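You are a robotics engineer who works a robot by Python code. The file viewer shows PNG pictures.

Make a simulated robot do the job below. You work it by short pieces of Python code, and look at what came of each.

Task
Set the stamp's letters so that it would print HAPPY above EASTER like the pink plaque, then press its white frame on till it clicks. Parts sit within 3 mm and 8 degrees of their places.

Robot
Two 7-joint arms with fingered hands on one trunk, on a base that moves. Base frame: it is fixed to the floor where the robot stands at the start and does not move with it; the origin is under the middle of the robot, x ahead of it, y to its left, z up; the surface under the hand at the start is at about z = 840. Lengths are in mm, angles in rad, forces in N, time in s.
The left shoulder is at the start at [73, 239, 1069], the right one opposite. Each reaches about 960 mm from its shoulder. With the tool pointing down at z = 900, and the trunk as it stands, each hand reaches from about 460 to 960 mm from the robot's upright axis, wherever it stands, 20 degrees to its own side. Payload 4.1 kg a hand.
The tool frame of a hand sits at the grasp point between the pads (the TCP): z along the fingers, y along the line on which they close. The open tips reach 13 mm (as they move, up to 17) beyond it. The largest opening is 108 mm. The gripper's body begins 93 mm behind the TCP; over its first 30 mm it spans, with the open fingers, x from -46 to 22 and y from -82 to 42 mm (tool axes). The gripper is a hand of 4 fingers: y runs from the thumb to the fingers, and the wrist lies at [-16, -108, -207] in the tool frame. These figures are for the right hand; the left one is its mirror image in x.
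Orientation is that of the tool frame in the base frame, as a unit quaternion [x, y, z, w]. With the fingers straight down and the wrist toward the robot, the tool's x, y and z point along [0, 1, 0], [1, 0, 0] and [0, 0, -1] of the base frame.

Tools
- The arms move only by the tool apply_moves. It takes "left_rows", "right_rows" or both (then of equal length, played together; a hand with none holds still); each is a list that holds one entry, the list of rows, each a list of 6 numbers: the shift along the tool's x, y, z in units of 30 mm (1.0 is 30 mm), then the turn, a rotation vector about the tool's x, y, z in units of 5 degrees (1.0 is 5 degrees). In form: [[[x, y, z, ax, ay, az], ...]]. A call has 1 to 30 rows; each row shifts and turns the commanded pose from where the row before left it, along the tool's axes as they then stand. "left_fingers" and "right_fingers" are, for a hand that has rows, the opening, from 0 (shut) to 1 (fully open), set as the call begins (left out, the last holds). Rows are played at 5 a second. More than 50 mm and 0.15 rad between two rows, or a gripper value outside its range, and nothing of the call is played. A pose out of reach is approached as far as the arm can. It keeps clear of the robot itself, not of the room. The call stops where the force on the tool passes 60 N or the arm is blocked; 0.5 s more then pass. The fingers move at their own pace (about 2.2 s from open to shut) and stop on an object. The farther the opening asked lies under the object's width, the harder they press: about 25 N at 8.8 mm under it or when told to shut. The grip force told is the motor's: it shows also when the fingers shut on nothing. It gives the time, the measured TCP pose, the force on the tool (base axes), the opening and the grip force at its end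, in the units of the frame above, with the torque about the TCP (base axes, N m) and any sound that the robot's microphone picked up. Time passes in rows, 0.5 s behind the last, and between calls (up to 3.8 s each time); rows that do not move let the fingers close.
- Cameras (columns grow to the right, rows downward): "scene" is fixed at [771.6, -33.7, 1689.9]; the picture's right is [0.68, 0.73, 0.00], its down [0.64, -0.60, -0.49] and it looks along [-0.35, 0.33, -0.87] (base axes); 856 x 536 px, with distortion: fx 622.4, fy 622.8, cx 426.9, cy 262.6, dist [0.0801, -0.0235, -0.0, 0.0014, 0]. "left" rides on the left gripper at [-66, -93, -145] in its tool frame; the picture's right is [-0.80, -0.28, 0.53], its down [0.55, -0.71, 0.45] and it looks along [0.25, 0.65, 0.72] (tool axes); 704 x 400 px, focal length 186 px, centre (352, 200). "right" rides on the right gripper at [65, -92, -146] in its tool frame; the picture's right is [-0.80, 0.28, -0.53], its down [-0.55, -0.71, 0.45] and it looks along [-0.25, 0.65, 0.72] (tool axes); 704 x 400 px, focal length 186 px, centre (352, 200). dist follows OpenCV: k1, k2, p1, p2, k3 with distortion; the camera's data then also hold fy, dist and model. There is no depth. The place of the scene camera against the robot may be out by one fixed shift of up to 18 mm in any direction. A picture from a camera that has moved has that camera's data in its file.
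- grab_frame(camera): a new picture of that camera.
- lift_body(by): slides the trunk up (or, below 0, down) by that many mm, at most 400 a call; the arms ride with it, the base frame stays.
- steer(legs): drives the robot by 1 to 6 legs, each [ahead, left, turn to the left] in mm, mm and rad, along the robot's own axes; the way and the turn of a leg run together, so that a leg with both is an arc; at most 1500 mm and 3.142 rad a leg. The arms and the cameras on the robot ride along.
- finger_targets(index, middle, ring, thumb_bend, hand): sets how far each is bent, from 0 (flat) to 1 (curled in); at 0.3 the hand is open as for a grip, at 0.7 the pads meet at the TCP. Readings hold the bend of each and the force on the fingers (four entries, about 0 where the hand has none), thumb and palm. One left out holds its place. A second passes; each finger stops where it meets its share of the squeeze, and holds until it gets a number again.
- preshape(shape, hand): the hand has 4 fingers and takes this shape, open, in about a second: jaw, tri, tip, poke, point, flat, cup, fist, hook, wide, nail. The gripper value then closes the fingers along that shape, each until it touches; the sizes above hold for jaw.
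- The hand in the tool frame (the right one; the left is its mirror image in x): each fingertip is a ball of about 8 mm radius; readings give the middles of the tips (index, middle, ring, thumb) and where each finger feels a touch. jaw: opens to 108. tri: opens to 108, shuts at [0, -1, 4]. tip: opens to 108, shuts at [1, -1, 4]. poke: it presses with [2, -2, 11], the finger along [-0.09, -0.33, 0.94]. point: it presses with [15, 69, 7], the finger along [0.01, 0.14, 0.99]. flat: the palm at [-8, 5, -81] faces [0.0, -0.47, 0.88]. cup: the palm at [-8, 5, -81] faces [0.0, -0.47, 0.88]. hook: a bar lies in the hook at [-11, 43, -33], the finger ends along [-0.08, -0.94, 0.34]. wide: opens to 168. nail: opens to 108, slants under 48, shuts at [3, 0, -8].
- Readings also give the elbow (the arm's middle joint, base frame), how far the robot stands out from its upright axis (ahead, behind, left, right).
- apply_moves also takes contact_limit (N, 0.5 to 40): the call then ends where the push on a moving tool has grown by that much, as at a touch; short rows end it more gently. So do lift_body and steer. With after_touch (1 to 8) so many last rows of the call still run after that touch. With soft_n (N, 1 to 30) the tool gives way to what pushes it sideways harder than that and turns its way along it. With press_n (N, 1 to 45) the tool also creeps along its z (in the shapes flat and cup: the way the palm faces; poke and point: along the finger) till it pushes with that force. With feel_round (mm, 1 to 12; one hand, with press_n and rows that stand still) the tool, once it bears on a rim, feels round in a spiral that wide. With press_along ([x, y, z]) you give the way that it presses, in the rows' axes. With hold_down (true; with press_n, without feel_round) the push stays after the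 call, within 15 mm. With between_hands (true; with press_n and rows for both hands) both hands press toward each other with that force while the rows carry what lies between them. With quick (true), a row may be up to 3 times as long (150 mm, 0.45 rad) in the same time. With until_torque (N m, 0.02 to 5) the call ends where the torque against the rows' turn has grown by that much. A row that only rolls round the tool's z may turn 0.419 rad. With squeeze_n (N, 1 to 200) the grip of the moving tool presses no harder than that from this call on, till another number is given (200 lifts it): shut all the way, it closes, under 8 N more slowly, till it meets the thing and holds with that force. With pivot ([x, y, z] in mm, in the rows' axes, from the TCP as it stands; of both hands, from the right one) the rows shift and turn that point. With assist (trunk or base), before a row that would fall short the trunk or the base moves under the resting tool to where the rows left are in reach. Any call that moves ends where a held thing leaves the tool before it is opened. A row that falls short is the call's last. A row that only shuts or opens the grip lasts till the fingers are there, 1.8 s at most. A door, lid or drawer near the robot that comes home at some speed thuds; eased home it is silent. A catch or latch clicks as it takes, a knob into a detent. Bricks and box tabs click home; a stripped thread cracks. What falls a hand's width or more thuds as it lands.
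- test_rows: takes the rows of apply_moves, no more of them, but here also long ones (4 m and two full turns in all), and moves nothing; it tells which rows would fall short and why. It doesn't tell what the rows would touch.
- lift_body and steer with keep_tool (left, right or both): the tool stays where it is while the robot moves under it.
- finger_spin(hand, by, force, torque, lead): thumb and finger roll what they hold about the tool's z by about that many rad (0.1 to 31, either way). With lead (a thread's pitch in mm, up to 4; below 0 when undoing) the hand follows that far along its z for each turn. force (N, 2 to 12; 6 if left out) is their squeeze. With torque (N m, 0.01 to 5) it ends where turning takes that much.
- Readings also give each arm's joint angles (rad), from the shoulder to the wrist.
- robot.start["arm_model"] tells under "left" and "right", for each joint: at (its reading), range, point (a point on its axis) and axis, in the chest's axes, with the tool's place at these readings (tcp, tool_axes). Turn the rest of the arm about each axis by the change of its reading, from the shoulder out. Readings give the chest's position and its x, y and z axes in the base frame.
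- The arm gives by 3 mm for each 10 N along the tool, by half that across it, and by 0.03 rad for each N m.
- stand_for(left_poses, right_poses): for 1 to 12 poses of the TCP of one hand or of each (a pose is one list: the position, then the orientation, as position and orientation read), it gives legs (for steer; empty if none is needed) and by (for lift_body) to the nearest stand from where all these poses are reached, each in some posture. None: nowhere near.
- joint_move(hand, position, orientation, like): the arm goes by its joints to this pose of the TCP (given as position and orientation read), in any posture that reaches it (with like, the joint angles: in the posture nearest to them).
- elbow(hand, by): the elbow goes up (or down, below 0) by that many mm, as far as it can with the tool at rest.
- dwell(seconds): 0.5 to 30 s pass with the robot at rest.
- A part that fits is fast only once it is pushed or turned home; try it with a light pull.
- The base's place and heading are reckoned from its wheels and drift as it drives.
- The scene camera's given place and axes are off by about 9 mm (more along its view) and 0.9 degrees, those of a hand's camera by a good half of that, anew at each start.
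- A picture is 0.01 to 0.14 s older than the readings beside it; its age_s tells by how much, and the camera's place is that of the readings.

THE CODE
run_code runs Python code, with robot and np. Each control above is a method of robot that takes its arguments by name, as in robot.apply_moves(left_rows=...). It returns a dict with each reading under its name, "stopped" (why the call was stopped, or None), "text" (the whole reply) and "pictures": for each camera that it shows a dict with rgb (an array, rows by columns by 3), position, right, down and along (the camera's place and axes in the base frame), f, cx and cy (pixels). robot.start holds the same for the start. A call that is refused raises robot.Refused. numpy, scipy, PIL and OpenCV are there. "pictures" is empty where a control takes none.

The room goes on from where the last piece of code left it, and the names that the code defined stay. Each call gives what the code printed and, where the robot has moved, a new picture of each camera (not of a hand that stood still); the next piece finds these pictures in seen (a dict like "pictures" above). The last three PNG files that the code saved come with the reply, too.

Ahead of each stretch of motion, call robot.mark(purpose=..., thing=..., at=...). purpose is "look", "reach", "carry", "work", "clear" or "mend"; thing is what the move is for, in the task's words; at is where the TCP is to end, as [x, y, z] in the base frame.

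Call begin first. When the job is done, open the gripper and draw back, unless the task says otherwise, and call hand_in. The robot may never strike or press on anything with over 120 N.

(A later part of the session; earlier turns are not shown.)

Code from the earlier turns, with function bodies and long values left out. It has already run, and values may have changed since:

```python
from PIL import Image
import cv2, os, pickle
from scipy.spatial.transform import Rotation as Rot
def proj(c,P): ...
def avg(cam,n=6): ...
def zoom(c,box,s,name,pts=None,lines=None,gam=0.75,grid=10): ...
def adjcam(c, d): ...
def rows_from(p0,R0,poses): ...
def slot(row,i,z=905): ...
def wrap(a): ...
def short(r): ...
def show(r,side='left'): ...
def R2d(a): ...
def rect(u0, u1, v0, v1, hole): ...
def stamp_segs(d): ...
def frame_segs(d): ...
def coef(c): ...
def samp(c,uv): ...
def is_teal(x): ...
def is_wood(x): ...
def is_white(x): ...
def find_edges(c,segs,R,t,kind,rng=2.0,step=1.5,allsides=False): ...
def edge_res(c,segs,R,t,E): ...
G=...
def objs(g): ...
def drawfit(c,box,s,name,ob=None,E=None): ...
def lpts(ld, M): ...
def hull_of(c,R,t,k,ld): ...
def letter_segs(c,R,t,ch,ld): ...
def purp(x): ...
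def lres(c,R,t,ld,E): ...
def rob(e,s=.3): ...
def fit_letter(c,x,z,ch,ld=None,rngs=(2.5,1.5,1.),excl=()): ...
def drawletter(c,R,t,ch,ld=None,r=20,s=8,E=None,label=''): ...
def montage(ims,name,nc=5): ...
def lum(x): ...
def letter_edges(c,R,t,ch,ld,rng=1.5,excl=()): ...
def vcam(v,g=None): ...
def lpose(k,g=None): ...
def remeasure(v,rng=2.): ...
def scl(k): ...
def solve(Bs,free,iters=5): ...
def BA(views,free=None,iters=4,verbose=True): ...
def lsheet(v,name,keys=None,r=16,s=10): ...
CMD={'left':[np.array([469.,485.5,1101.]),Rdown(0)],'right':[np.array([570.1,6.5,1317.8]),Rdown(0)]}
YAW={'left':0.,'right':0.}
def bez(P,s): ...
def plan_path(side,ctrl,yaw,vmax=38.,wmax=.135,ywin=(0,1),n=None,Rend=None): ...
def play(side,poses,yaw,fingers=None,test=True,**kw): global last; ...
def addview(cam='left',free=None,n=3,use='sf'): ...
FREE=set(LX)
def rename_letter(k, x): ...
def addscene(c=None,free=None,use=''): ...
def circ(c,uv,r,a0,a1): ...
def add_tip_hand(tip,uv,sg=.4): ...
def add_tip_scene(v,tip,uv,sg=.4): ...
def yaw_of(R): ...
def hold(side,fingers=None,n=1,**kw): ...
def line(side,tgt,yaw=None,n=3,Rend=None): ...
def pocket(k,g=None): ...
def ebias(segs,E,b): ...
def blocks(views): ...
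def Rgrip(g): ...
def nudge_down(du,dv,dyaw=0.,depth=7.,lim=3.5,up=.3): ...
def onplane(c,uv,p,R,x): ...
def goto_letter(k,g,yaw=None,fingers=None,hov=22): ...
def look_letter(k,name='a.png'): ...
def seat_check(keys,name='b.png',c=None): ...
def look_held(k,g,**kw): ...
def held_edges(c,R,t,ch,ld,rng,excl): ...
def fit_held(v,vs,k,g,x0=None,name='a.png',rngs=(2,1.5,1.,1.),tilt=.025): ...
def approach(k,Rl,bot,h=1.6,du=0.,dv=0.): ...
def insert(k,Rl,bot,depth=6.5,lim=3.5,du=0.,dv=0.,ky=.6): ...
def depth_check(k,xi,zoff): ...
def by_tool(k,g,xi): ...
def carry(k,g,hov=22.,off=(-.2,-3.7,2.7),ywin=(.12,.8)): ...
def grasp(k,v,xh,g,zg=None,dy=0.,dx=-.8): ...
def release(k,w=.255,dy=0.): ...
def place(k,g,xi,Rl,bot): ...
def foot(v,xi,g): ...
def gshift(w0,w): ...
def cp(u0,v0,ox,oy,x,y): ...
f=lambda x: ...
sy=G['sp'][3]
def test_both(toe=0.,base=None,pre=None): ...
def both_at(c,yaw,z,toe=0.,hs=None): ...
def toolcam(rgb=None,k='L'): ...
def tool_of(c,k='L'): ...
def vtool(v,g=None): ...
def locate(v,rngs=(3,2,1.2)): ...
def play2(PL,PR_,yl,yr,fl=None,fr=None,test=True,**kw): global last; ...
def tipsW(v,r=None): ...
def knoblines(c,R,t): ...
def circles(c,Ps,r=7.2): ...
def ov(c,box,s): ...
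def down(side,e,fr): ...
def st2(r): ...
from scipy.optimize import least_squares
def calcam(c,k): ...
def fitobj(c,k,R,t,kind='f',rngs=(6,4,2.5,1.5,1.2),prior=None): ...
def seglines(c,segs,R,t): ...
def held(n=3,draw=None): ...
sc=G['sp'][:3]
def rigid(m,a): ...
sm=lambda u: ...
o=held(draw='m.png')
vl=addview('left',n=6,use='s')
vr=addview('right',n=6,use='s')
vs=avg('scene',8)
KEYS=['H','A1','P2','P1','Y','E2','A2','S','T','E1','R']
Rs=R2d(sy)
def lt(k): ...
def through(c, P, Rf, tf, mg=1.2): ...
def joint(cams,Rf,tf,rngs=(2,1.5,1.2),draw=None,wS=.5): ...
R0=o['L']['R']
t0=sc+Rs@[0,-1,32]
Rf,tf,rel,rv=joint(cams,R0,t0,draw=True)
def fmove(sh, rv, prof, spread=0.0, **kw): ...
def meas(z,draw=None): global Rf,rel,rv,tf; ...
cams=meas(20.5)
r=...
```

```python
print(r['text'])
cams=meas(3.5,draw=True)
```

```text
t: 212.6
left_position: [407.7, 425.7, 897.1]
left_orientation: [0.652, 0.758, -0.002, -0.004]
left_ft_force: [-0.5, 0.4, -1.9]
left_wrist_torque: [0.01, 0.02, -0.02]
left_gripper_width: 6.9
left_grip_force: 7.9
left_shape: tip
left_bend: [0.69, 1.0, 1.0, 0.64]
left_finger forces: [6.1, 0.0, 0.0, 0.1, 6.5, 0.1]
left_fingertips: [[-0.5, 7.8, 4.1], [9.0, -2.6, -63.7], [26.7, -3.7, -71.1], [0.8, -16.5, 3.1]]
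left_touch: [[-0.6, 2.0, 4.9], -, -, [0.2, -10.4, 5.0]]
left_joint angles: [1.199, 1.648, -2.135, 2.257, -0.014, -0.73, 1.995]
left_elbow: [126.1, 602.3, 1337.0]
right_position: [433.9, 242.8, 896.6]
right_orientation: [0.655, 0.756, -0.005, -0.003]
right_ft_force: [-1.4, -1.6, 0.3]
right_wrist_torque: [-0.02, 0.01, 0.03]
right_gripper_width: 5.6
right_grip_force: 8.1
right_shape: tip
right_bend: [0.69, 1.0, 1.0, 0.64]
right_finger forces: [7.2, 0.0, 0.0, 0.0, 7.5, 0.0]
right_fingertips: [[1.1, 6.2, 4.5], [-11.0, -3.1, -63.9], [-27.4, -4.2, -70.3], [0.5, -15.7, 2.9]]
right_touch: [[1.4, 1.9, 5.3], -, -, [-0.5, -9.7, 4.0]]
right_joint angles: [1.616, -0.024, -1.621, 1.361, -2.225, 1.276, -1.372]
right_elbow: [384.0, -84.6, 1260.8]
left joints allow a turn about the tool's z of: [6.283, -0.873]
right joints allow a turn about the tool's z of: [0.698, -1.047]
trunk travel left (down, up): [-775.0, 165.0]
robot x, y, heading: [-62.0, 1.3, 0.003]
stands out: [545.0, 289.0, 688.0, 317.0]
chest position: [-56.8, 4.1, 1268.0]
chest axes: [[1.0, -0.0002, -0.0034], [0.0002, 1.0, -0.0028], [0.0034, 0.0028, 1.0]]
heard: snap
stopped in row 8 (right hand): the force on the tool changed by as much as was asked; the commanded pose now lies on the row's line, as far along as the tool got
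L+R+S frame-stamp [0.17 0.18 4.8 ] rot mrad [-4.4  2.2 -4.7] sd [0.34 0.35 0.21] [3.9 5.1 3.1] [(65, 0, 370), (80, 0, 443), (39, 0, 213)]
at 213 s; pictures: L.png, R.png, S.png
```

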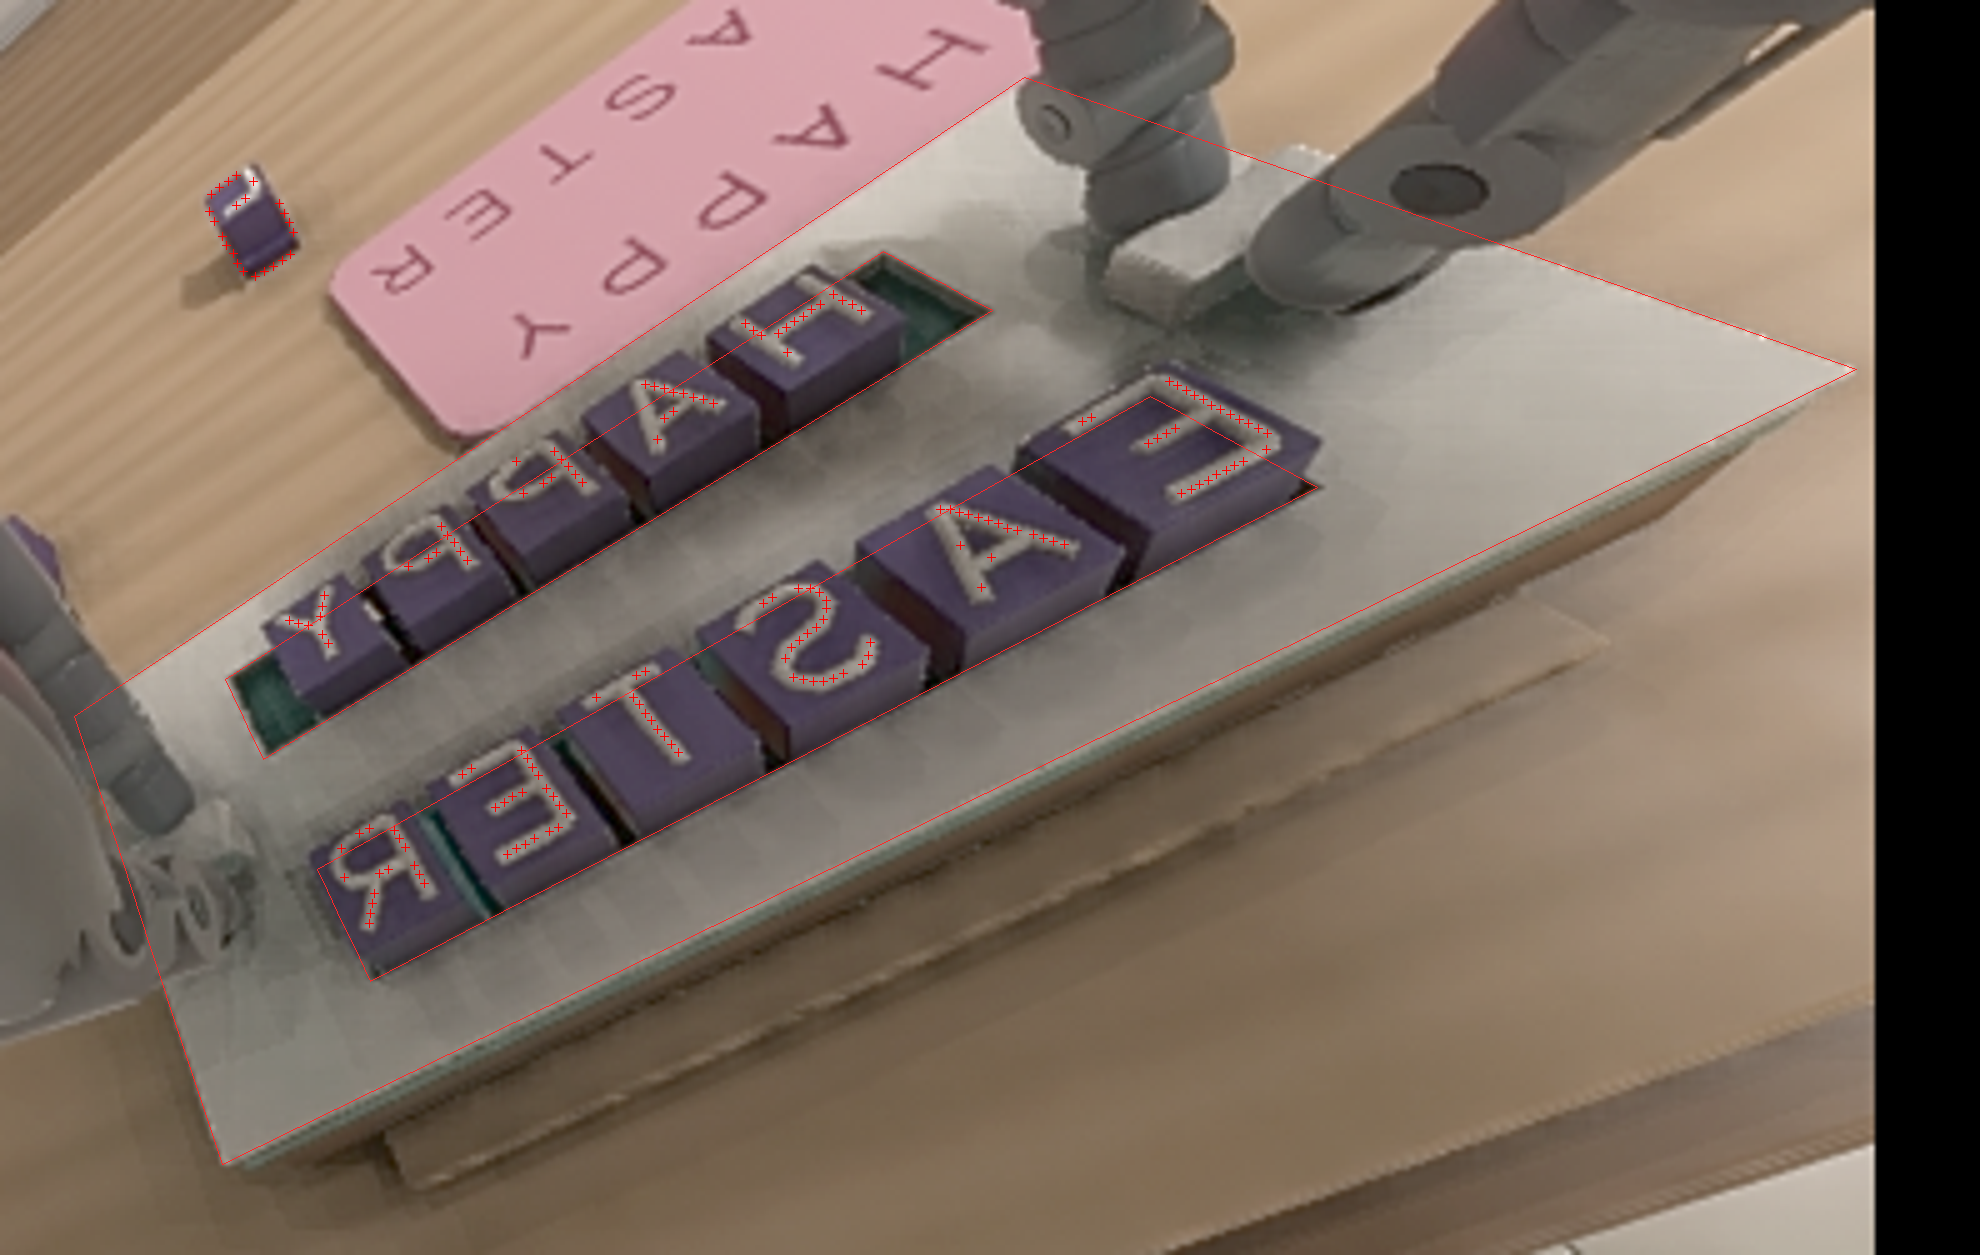

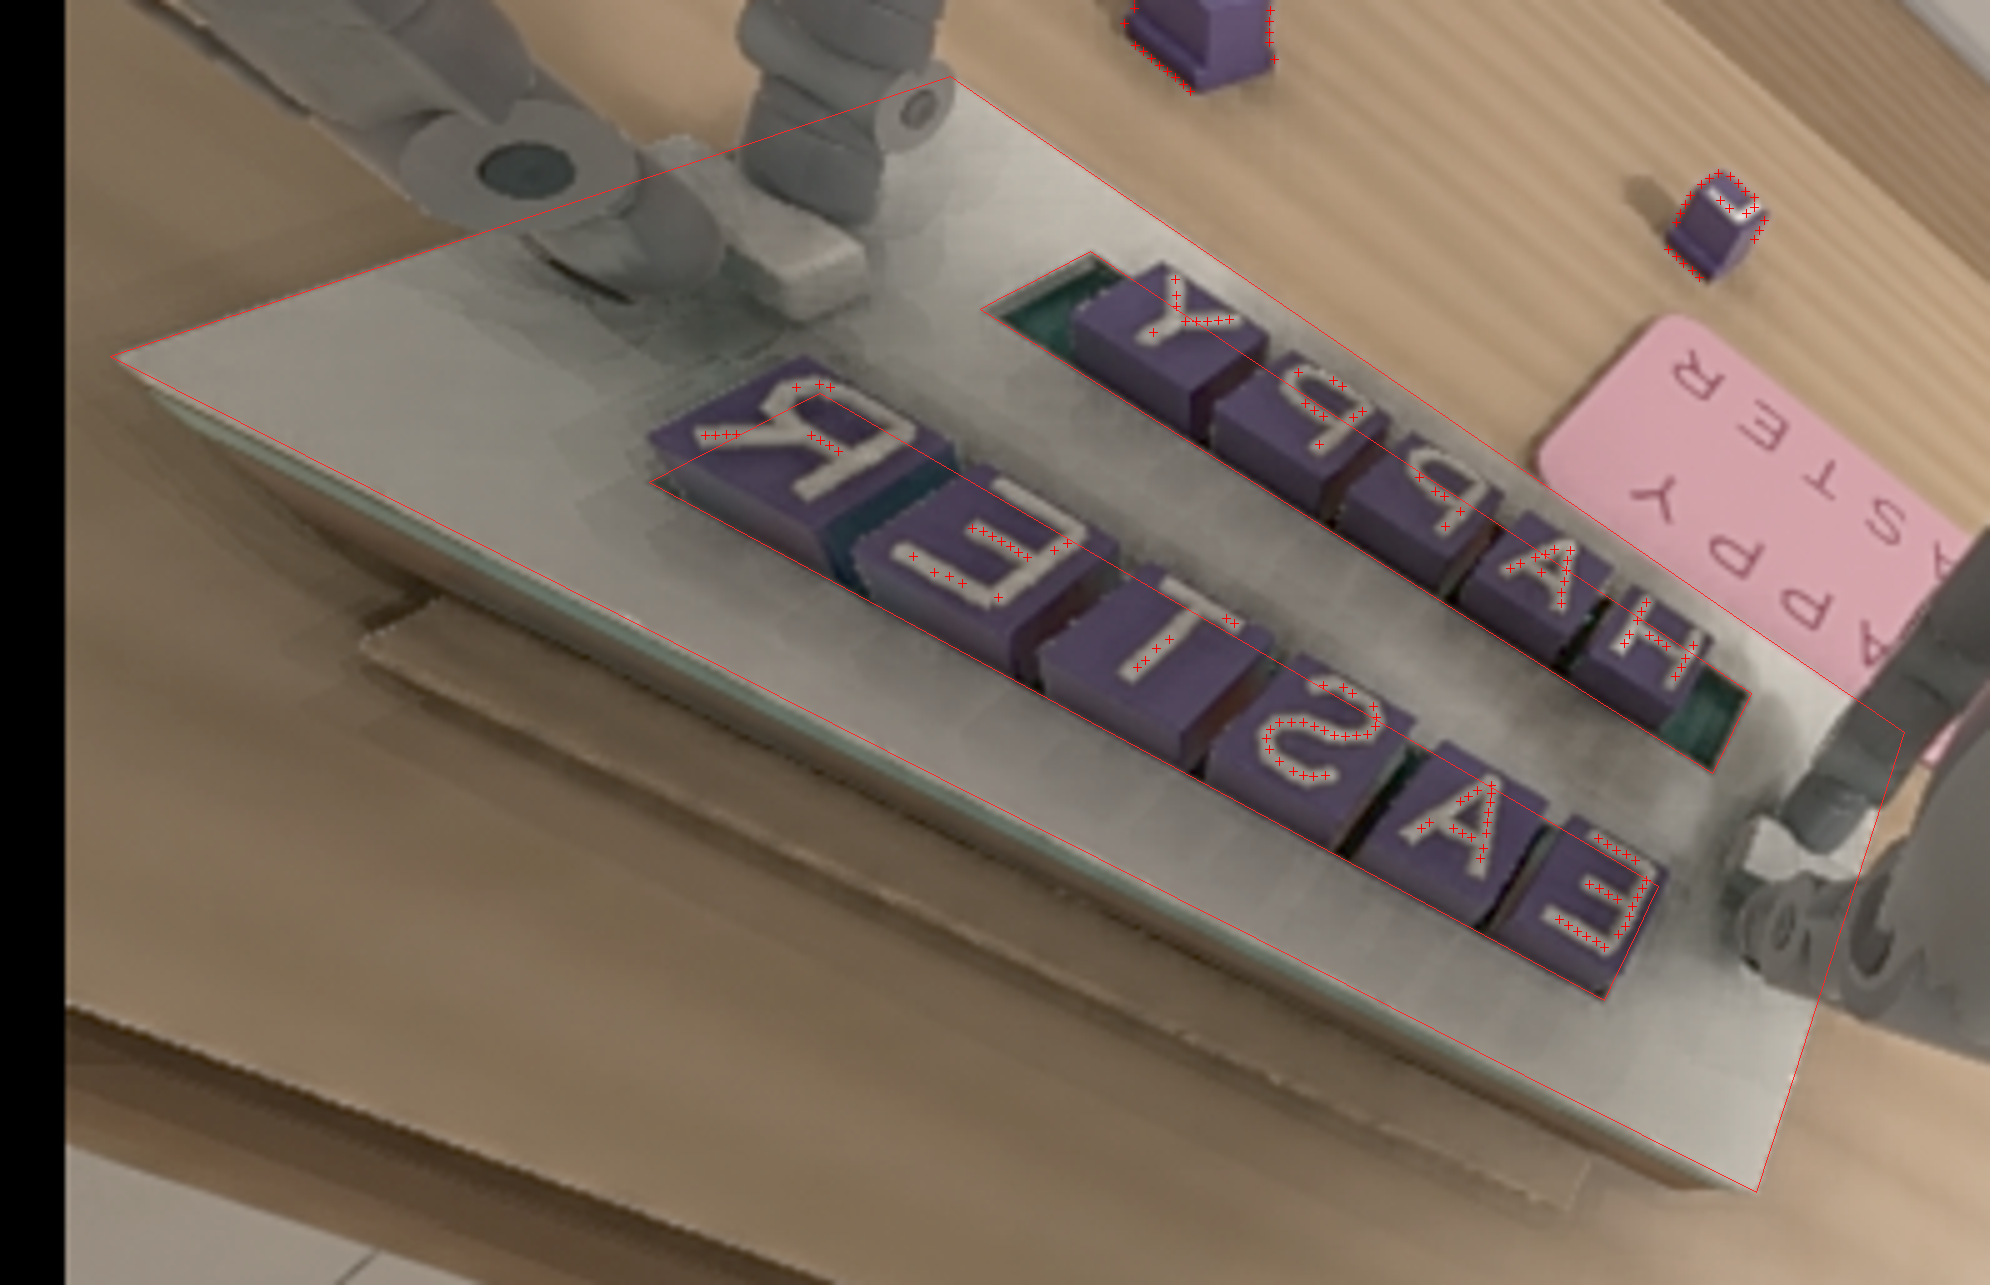

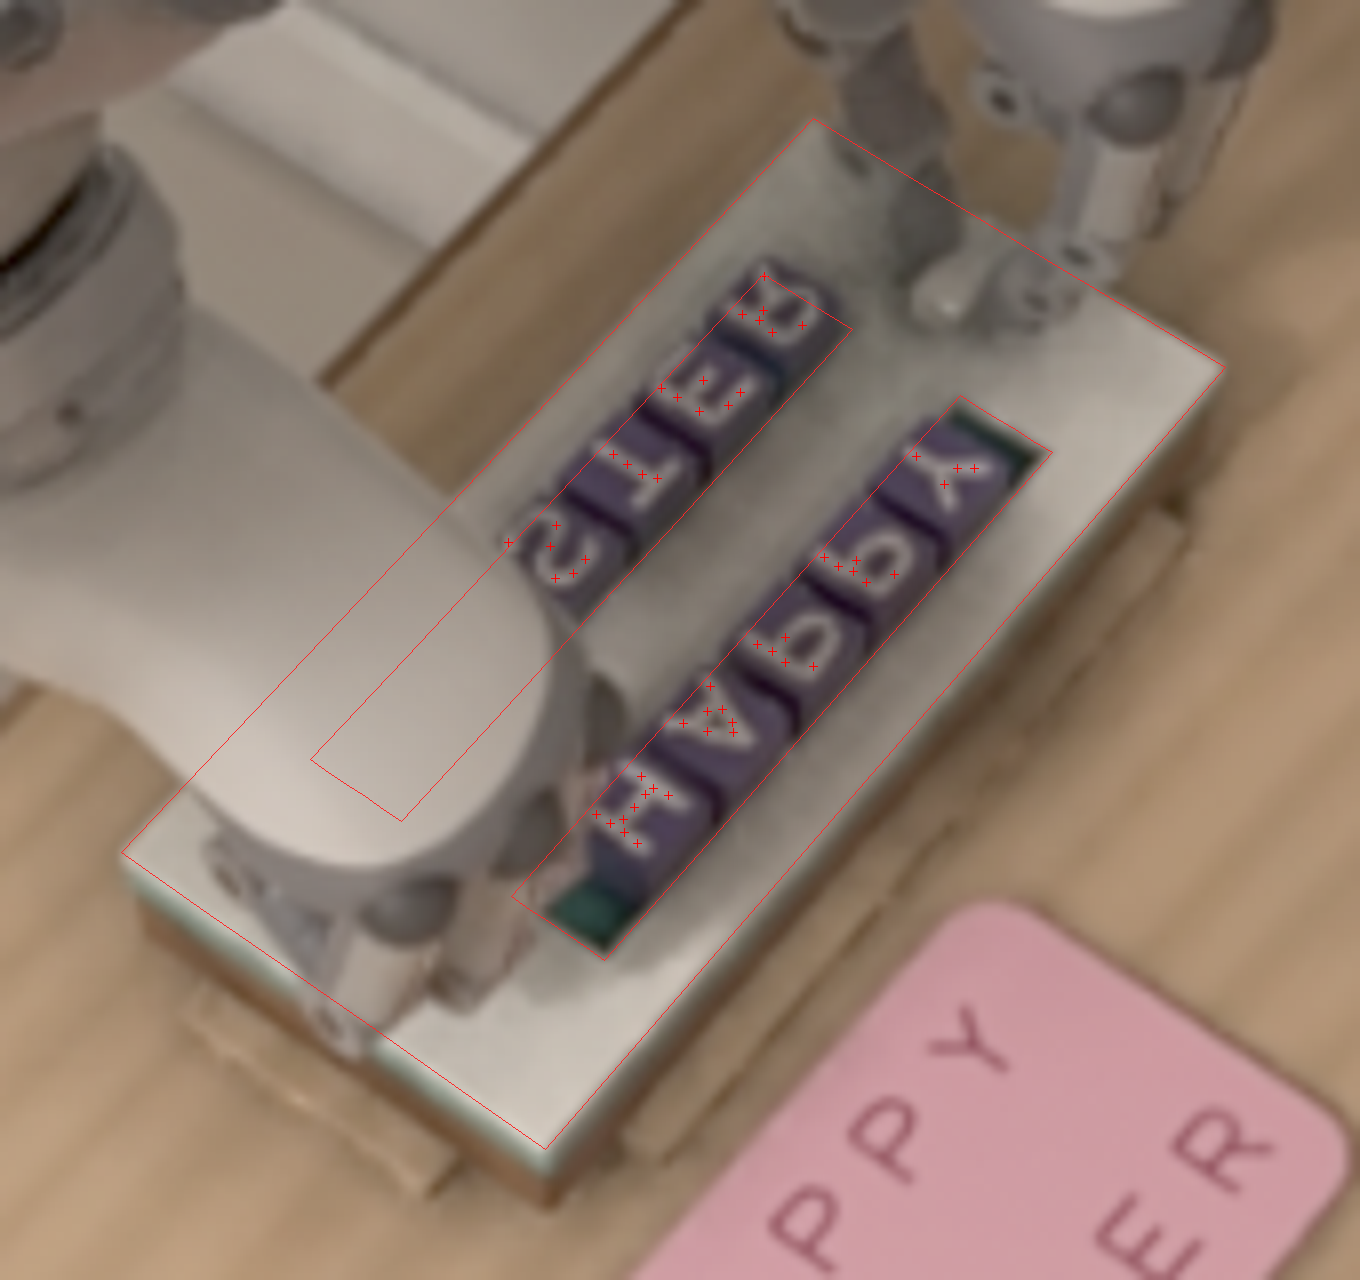

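```python
robot.mark(purpose='work',thing='white frame',at=[411.0,427.7,889.0])
Z=[[0.0]*6 for i in range(7)]
r=robot.apply_moves(left_rows=[Z],right_rows=[Z],press_n=12)
print(r['text'])
```

```text
t: 214.5
left_position: [408.0, 427.1, 895.1]
left_orientation: [0.651, 0.759, -0.002, -0.003]
left_ft_force: [-1.3, 3.0, 10.6]
left_mean force: [0.08, 3.29, 11.26]
left_wrist_torque: [0.0, -0.1, 0.06]
left_gripper_width: 7.3
left_grip_force: 7.6
left_shape: tip
left_bend: [0.69, 1.0, 1.0, 0.64]
left_finger forces: [14.8, 0.0, 0.0, 0.0, 7.5, 0.0]
left_fingertips: [[-1.7, 7.4, 3.7], [9.0, -2.6, -63.7], [26.7, -3.7, -71.1], [0.8, -16.5, 3.1]]
left_touch: [[-4.1, 6.4, 9.3], -, -, [-0.3, -9.9, 4.3]]
left_joint angles: [1.19, 1.646, -2.128, 2.248, -0.017, -0.721, 2.0]
left_elbow: [124.4, 605.1, 1337.1]
right_position: [433.9, 242.8, 896.1]
right_orientation: [0.654, 0.756, 0.0, -0.002]
right_ft_force: [2.3, -1.0, 11.4]
right_mean force: [1.51, -1.46, 10.78]
right_wrist_torque: [0.05, -0.07, 0.0]
right_gripper_width: 5.5
right_grip_force: 8.2
right_shape: tip
right_bend: [0.69, 1.0, 1.0, 0.64]
right_finger forces: [17.5, 0.0, 0.0, 0.1, 8.4, 0.1]
right_fingertips: [[1.0, 7.0, 4.0], [-11.0, -3.1, -63.9], [-27.4, -4.2, -70.3], [0.5, -15.7, 2.9]]
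right_touch: [[2.3, 6.0, 8.6], -, -, [0.0, -10.7, 4.4]]
right_joint angles: [1.614, -0.028, -1.623, 1.358, -2.232, 1.272, -1.367]
right_elbow: [382.8, -83.2, 1255.8]
left joints allow a turn about the tool's z of: [6.283, -0.873]
right joints allow a turn about the tool's z of: [0.698, -1.047]
trunk travel left (down, up): [-775.0, 165.0]
robot x, y, heading: [-62.0, 1.4, 0.003]
stands out: [544.0, 289.0, 686.0, 318.0]
chest position: [-58.9, 2.9, 1268.7]
chest axes: [[1.0, -0.0002, -0.0018], [0.0002, 1.0, -0.0018], [0.0018, 0.0018, 1.0]]
at 215 s; pictures: scene
```

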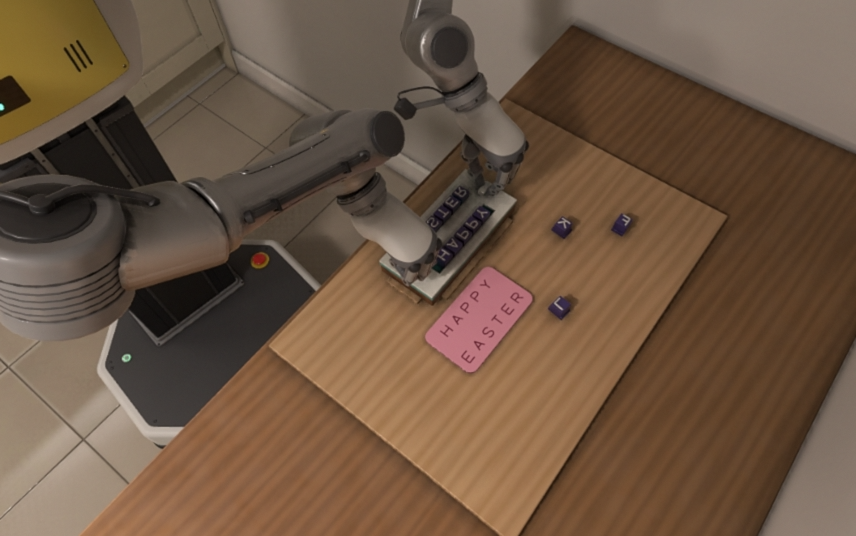

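```python
cams_prev=cams
cams=meas(4.5)
a=zoom(cams['L'],(560,120,704,230),6,None,grid=20,gam=.6); b=zoom(cams['R'],(0,120,144,230),6,None,grid=20,gam=.6)
a0=zoom(cams_prev['L'],(560,120,704,230),6,None,grid=20,gam=.6); b0=zoom(cams_prev['R'],(0,120,144,230),6,None,grid=20,gam=.6)
montage([a0,b0,a,b],'m.png',2)
```

```text
L+R+S frame-stamp [0.13 0.1  4.83] rot mrad [-3.9  3.6 -5.7] sd [0.32 0.32 0.2 ] [3.8 4.7 2.9] [(73, 0, 368), (77, 0, 441), (43, 0, 212)]
at 215 s; pictures: m.png
```

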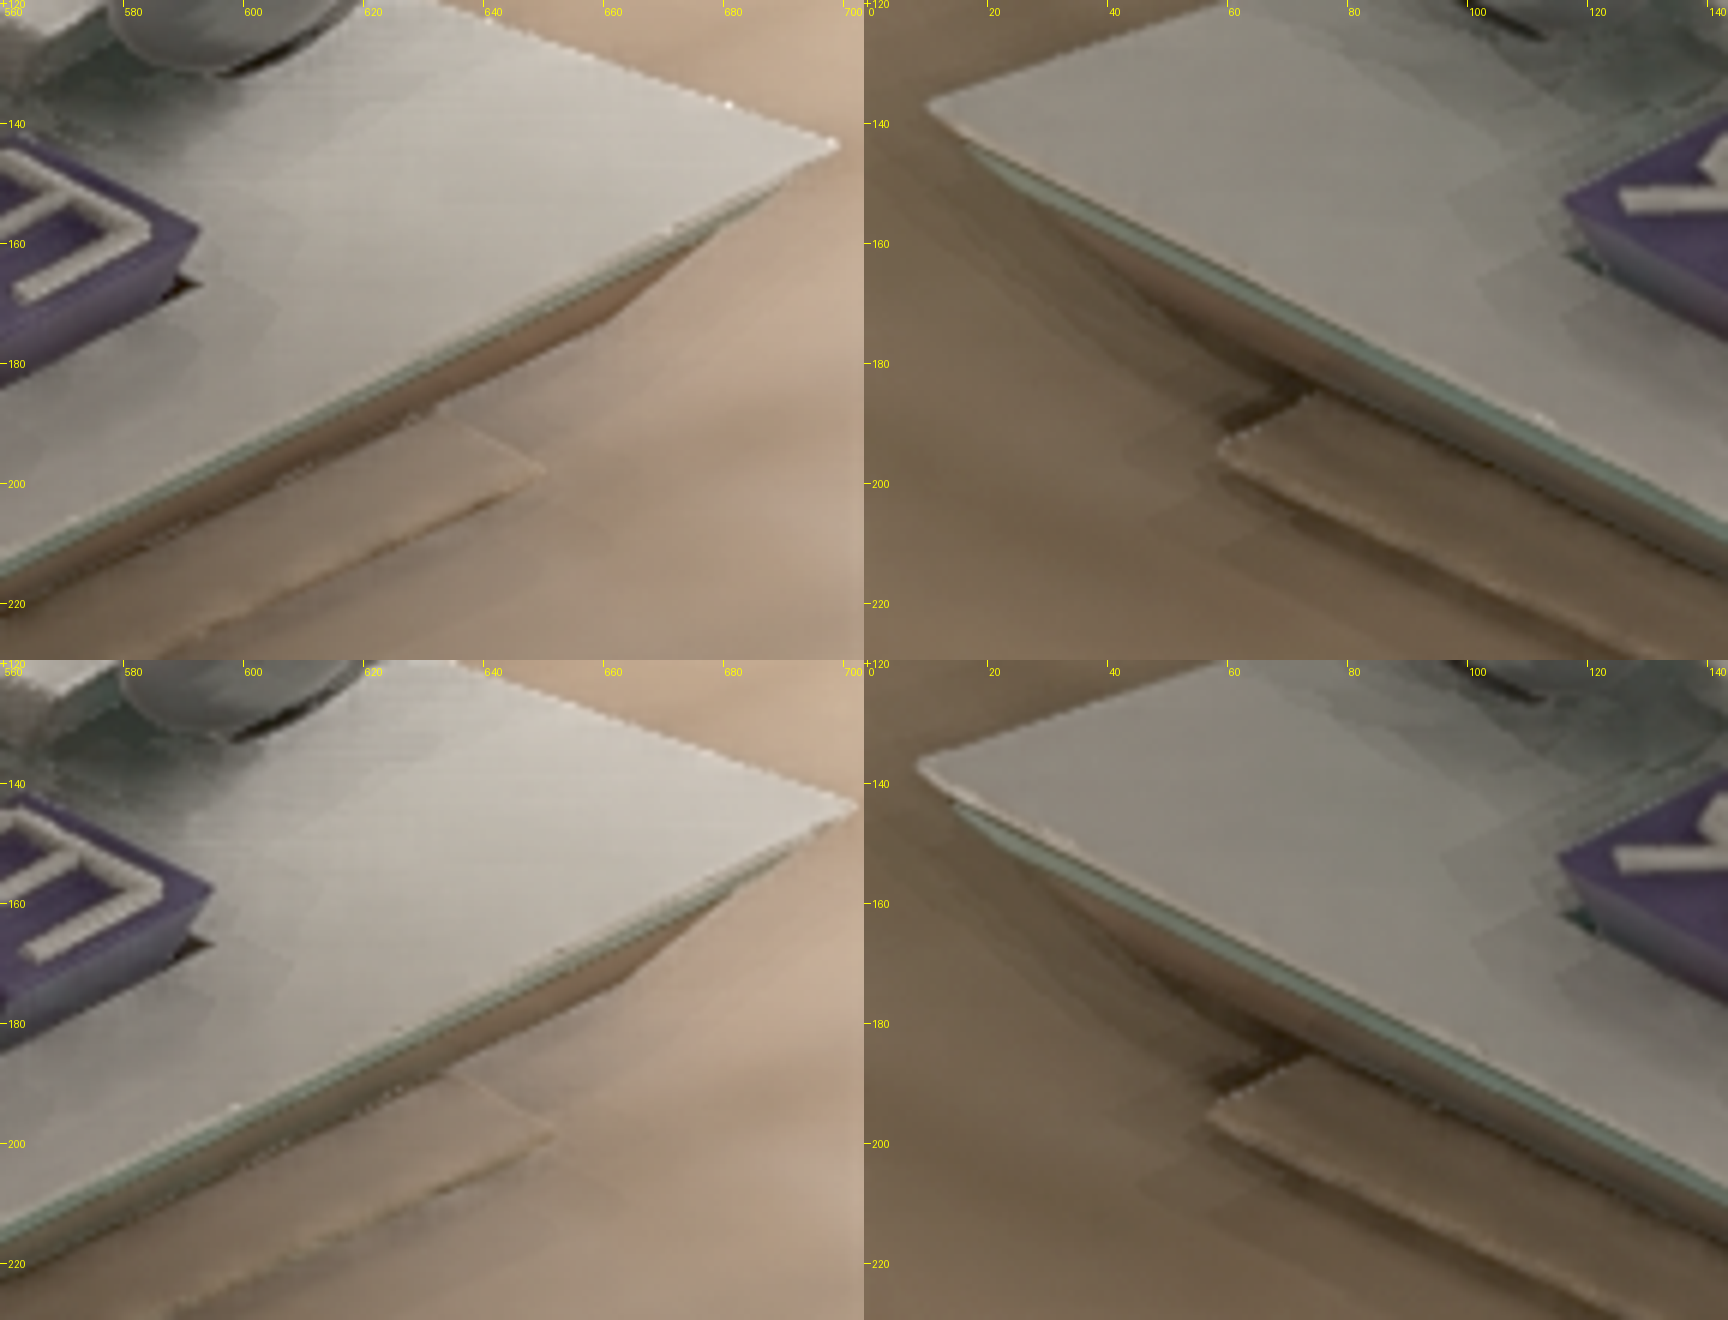

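```python
g=robot.grab_frame(camera='scene'); print({k:g[k] for k in g if 'force' in k or 'position' in k})
fl=np.mean([robot.grab_frame(camera='scene').get('left_ft_force',[0,0,11])[2] for i in range(3)]); fr=np.mean([robot.grab_frame(camera='scene').get('right_ft_force',[0,0,11])[2] for i in range(3)])
print(fl,fr)
```

```text
{}
11.0 11.0
at 215 s; pictures: none, as the robot has not moved
```

```python
robot.mark(purpose='work',thing='white frame',at=[411.0,427.7,893.5])
U=[[0,0,-1.5/30,0,0,0]]*3+[[0.]*6]*3
r=robot.apply_moves(left_rows=[U],right_rows=[U])
for s in('left','right'): print(s,r[s+'_position'],r[s+'_mean force'],r[s+'_finger forces'],r[s+'_touch'],r[s+'_gripper_width'])
print(r['stopped'],r.get('heard'))
cams=meas(4.8)
```

```text
left [407.2, 427.2, 897.2] [-0.29, 1.51, 1.02] [9.2, 0.0, 0.0, 0.0, 6.2, 0.0] [[-1.9, 4.0, 5.7], None, None, [-0.1, -10.0, 3.2]] 7.8
right [433.7, 242.8, 896.4] [1.21, -0.44, 2.56] [9.7, 0.0, 0.0, 0.0, 7.0, 0.0] [[3.2, 3.7, 5.7], None, None, [0.3, -9.9, 3.9]] 5.5
None None
L+R+S frame-stamp [0.06 0.05 4.81] rot mrad [-3.4  3.7 -6. ] sd [0.35 0.33 0.21] [3.9 5.1 3.1] [(70, 0, 359), (77, 0, 430), (38, 0, 212)]
at 216 s; pictures: scene
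```

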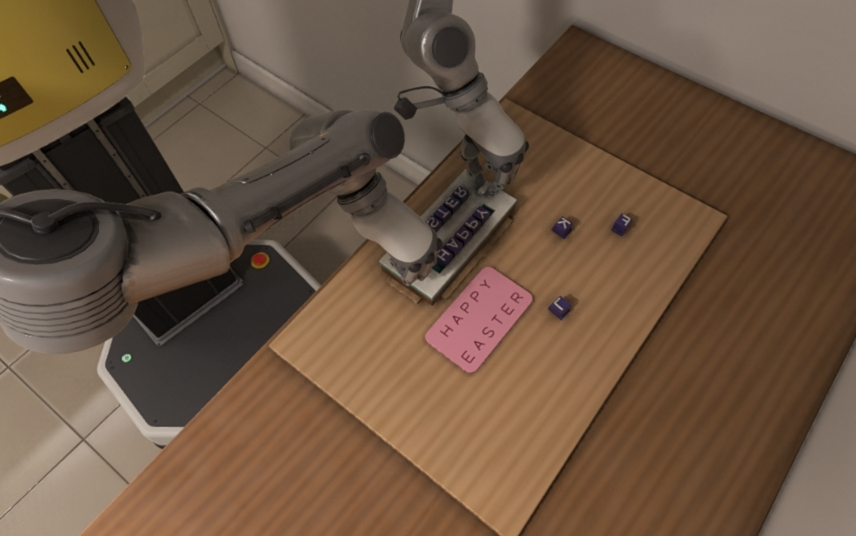

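```python
UL=[[0,0,-1.0/30,0,0,0]]*2+[[0.]*6]*3; UR=[[0,0,-1.4/30,0,0,0]]*2+[[0.]*6]*3
r=robot.apply_moves(left_rows=[UL],right_rows=[UR])
for s in('left','right'): print(s,r[s+'_position'],r[s+'_mean force'],r[s+'_ft_force'],r[s+'_finger forces'],r[s+'_touch'],r[s+'_gripper_width'])
print(r['stopped'],r.get('heard'))
cams=meas(4.8)
```

```text
left [407.6, 425.2, 897.5] [-0.02, 1.42, -1.82] [0.0, 0.6, -1.3] [6.6, 0.0, 0.0, 0.1, 5.8, 0.0] [[-1.3, 1.3, 4.9], None, None, [0.0, -9.5, 5.8]] 6.5
right [434.6, 242.6, 897.6] [0.0, -1.16, -2.91] [0.2, -1.1, -3.1] [6.6, 0.0, 0.0, 0.0, 6.1, 0.0] [[0.5, 1.8, 5.0], None, None, [0.1, -10.4, 4.4]] 5.4
None None
L+R+S frame-stamp [ 0.01 -0.25  4.73] rot mrad [-3.2  2.3 -5.7] sd [0.33 0.33 0.2 ] [3.8 5.  2.9] [(73, 0, 374), (78, 0, 459), (38, 0, 209)]
at 217 s; pictures: scene
```

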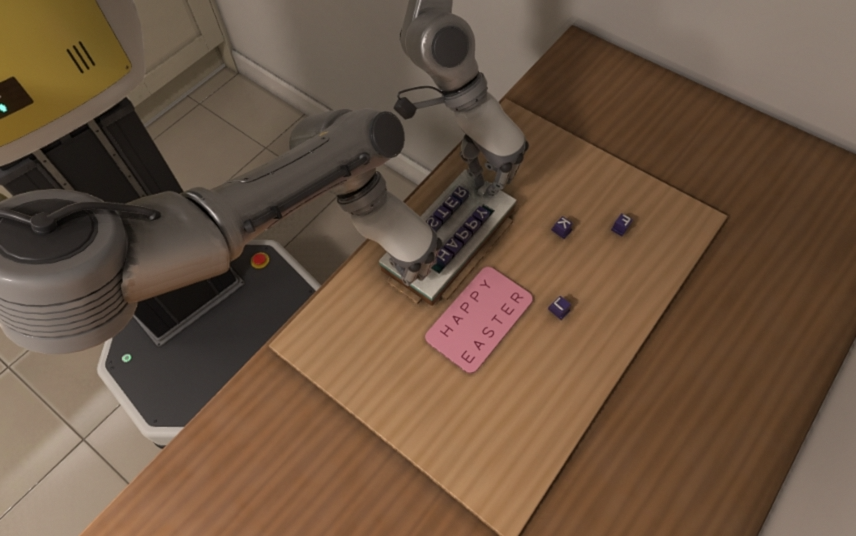

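```python
CMD['left'][0][2]=894.5; CMD['right'][0][2]=895.0
(pl,Rl),(pr,Rr)=CMD['left'],CMD['right']
dz=[0,1,4,11,23,40,59,78,94,106,114,118,120,120]
la=[0,0,0,0,.01,.06,.16,.31,.49,.67,.82,.93,.985,1]
eL=np.array([0,55,0.]); eR=np.array([15,-150,0.])
PL=[(pl+[0,0,z]+eL*a,Rl) for z,a in zip(dz,la)]; PR=[(pr+[0,0,z]+eR*a,Rr) for z,a in zip(dz,la)]
t=robot.test_rows(left_rows=[rows_from(pl,Rl,PL)],right_rows=[rows_from(pr,Rr,PR)]); print(t['text'][:600])
if 'every row is in reach' in t['text']:
    robot.mark(purpose='clear',thing='white frame',at=[float(v) for v in PL[-1][0]])
    r=play2(PL,PR,YAW['left'],YAW['right'],fl=1.0,fr=1.0,test=False)
    print(r['left_elbow'],r['right_elbow'],r['stands out'])
```

```text
every row is in reach
left fingertips at the last pose, as now bent (base frame): [[417.0, 481.0, 1013.0], [405.0, 489.0, 1081.0], [401.0, 507.0, 1089.0], [393.0, 478.0, 1015.0]]
right fingertips at the last pose, as now bent (base frame): [[455.0, 95.0, 1014.0], [448.0, 83.0, 1083.0], [449.0, 66.0, 1090.0], [433.0, 91.0, 1016.0]]
t 225.7 rows 14 stop None
  left cmd [ 411.   482.7 1014.5] read [ 408.6  481.4 1018.7] rot [-1.  5.  4.] F [-0.4, -0.3, 0.0] T [0.0, 0.01, -0.01] w 101.5 g 0.1 ff [0.0, 0.0, 0.0, 0.0, 0.1, 0.0]
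     tips [0.3, 61.2, 3.0] [6.9, -60.6, 2.2] touch None q [1.438, 1.963, -2.028, 2.379, 0.59, -0.665, 1.396]
  right cmd [ 452.9   95.  1015. ] read [ 448.8   91.9 1019.3] rot [ 2.  2. -2.] F [0.5, 0.4, 0.3] T [-0.02, 0.0, -0.01] w 102.8 g 0.0 ff [0.0, 0.0, 0.1, 0.0, 0.0, 0.0]
     tips [-0.2, 57.2, 4.5] [-7.0, -61.0, 2.2] touch None q [1.691, 0.459, -1.496, 1.873, -2.129, 1.382, -1.414]
[20.0, 604.1, 1383.6] [409.9, -246.4, 1344.8] [576.0, 289.0, 685.0, 319.0]
at 226 s; pictures: scene, right, left
```

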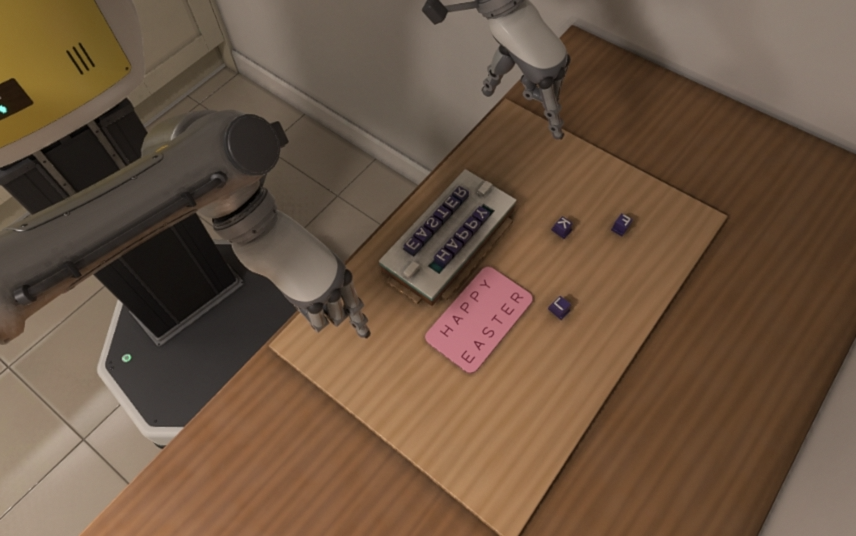

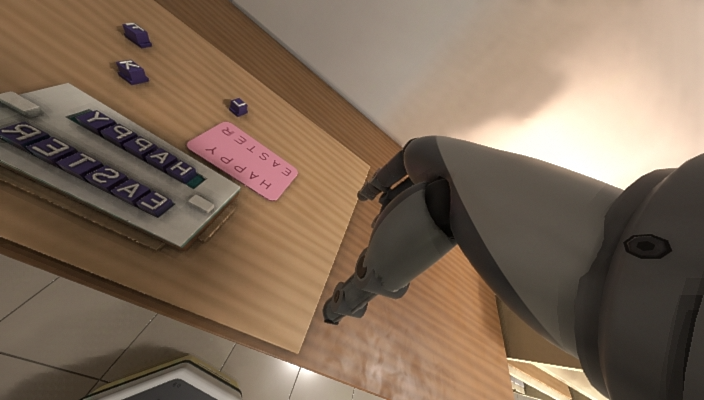

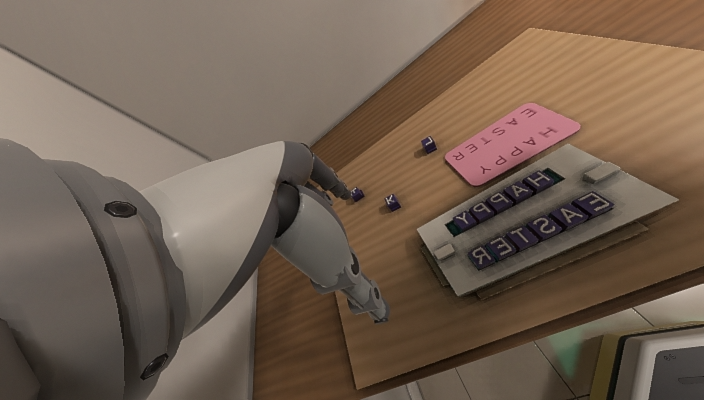

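```python
cams=meas(4.8)
def topview(c,z,s=5):
    us=np.arange(55,-55,-1/s); vs_=np.arange(115,-115,-1/s); U,V=np.meshgrid(us,vs_,indexing='ij')
    P=np.stack([U,V,np.full_like(U,z)],-1).reshape(-1,3)@Rs.T+sc; uv=proj(c,P).reshape(*U.shape,2).astype(np.float32)
    im=cv2.remap(c['rgb'],uv[...,0],uv[...,1],cv2.INTER_CUBIC); return (255*(im/255.)**.65).astype(np.uint8)
ims=[Image.fromarray(topview(calcam(cams[k],k),17)[:,::-1]) for k in 'SL']
montage(ims,'print.png',1)
seat_check(KEYS,'b.png',calcam(cams['S'],'S'))
```

```text
L+R+S frame-stamp [-0.03 -0.29  4.79] rot mrad [ 0.2  3.4 -4.4] sd [0.14 0.22 0.22] [3.  4.3 1.6] [(191, 0, 343), (110, 0, 434), (70, 0, 246)]
 seat H [-0.36 -0.28 -0.33] [-0.1  0.1 -0.1] 31
 seat A1 [ 0.05  0.   -0.72] [-0.  -0.   0.2] 21
 seat P2 [ 0.07  0.   -0.69] [ 0.1  0.1 -0.2] 20
 seat P1 [-0.03 -0.07 -1.1 ] [ 0.   0.1 -0. ] 20
 seat Y [-0.05 -0.1  -1.43] [ 0.2  0.1 -0.1] 26
 seat E2 [-0.05 -0.07 -0.46] [-0.   0.1 -0.1] 18
 seat A2 [-0.18 -0.18 -0.49] [ 0.1 -0.   1. ] 22
 seat S [ 0.08  0.03 -0.69] [ 0.  -0.   0.6] 17
 seat T [ 0.1   0.04 -0.49] [ 0.2 -0.1 -0.5] 23
 seat E1 [ 0.23  0.13 -0.61] [ 0.2  0.1 -0.2] 20
 seat R [ 0.05 -0.02 -1.16] [ 0. -0. -0.] 14
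at 229 s; pictures: print.png, b.png
```

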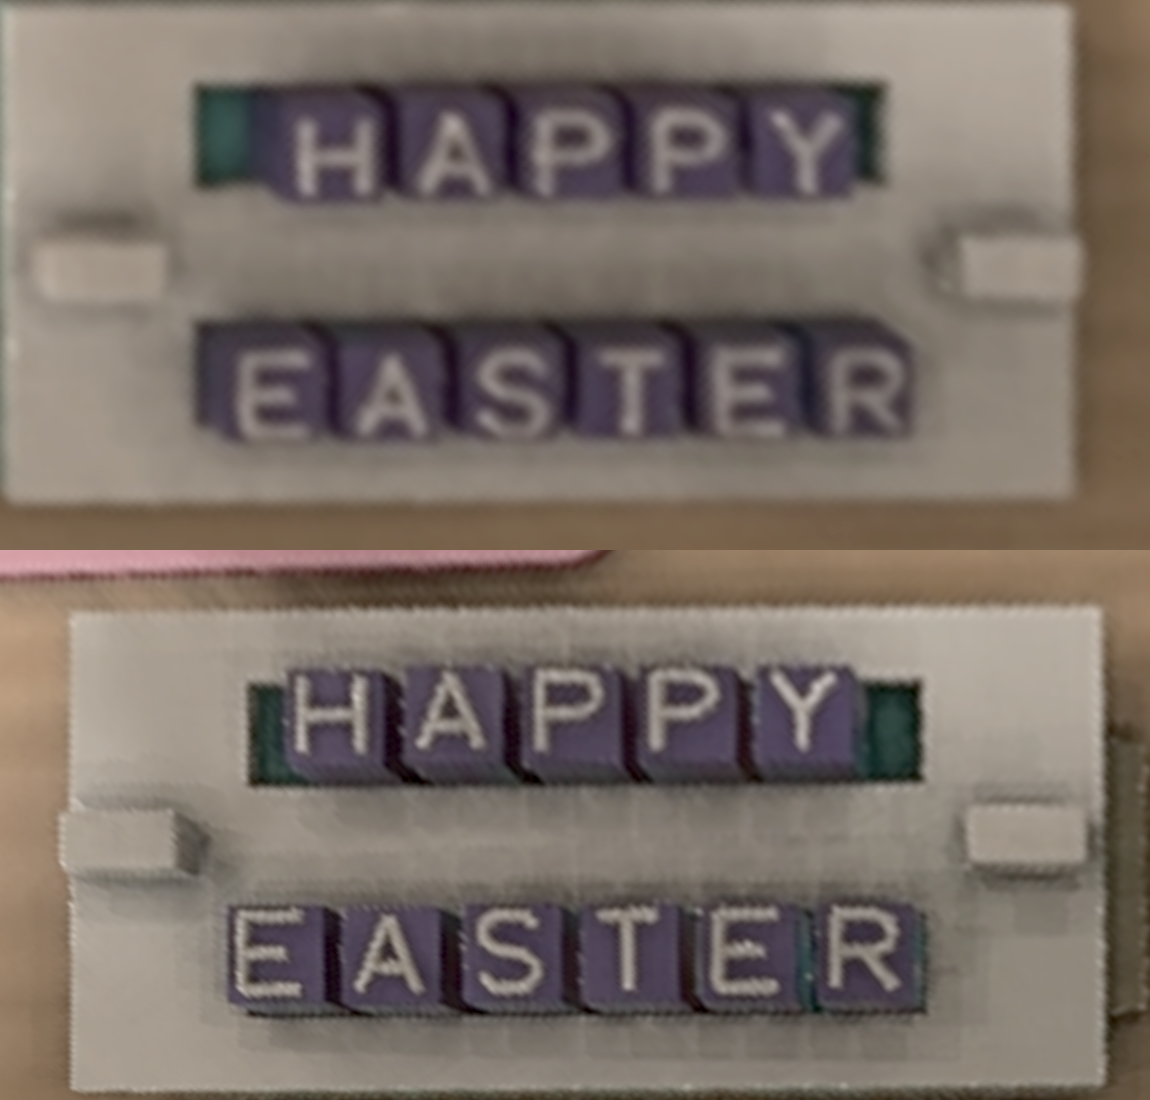

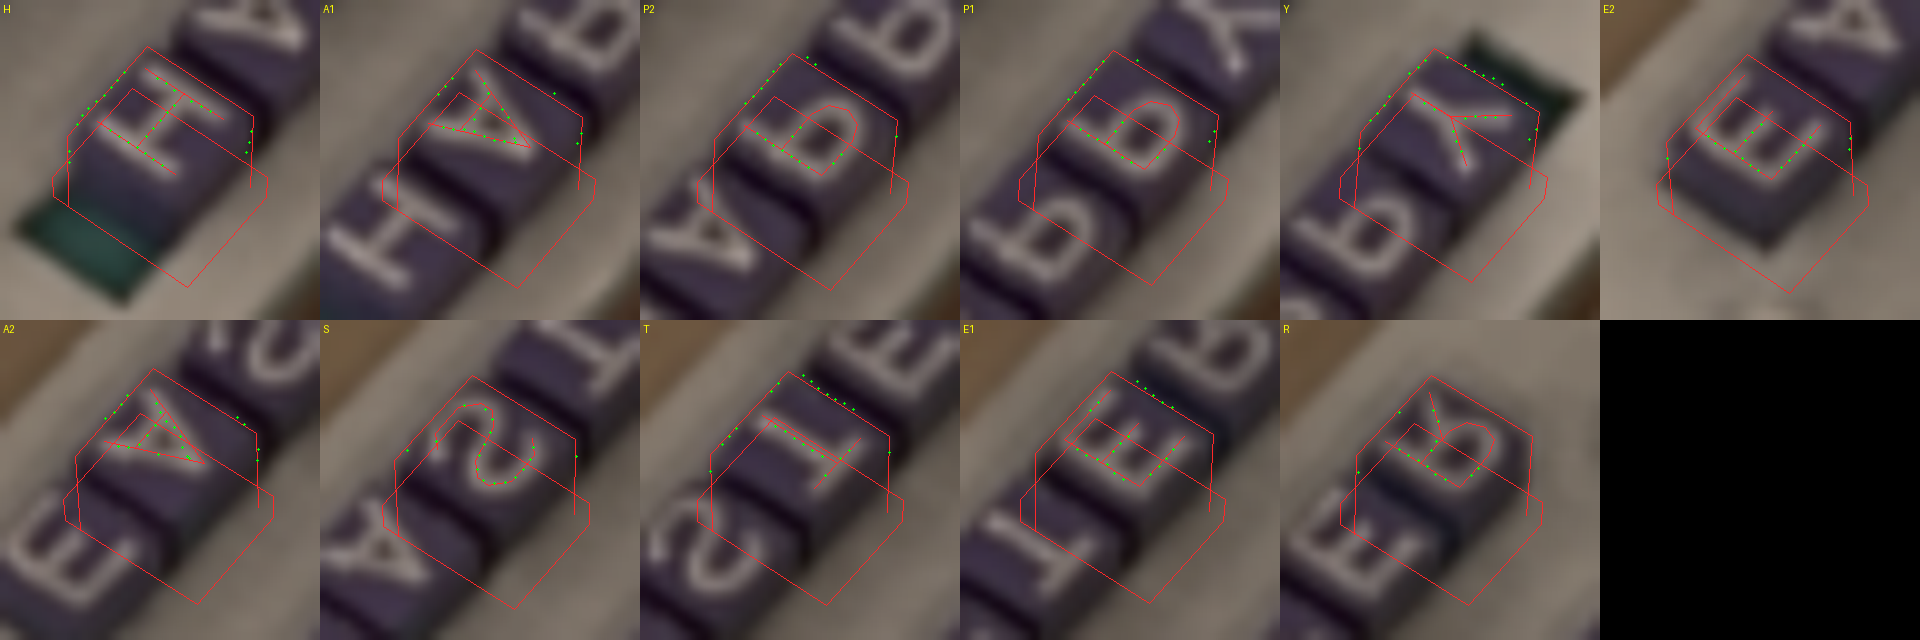

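Request:
hand_in()

```text
Handed in.
```

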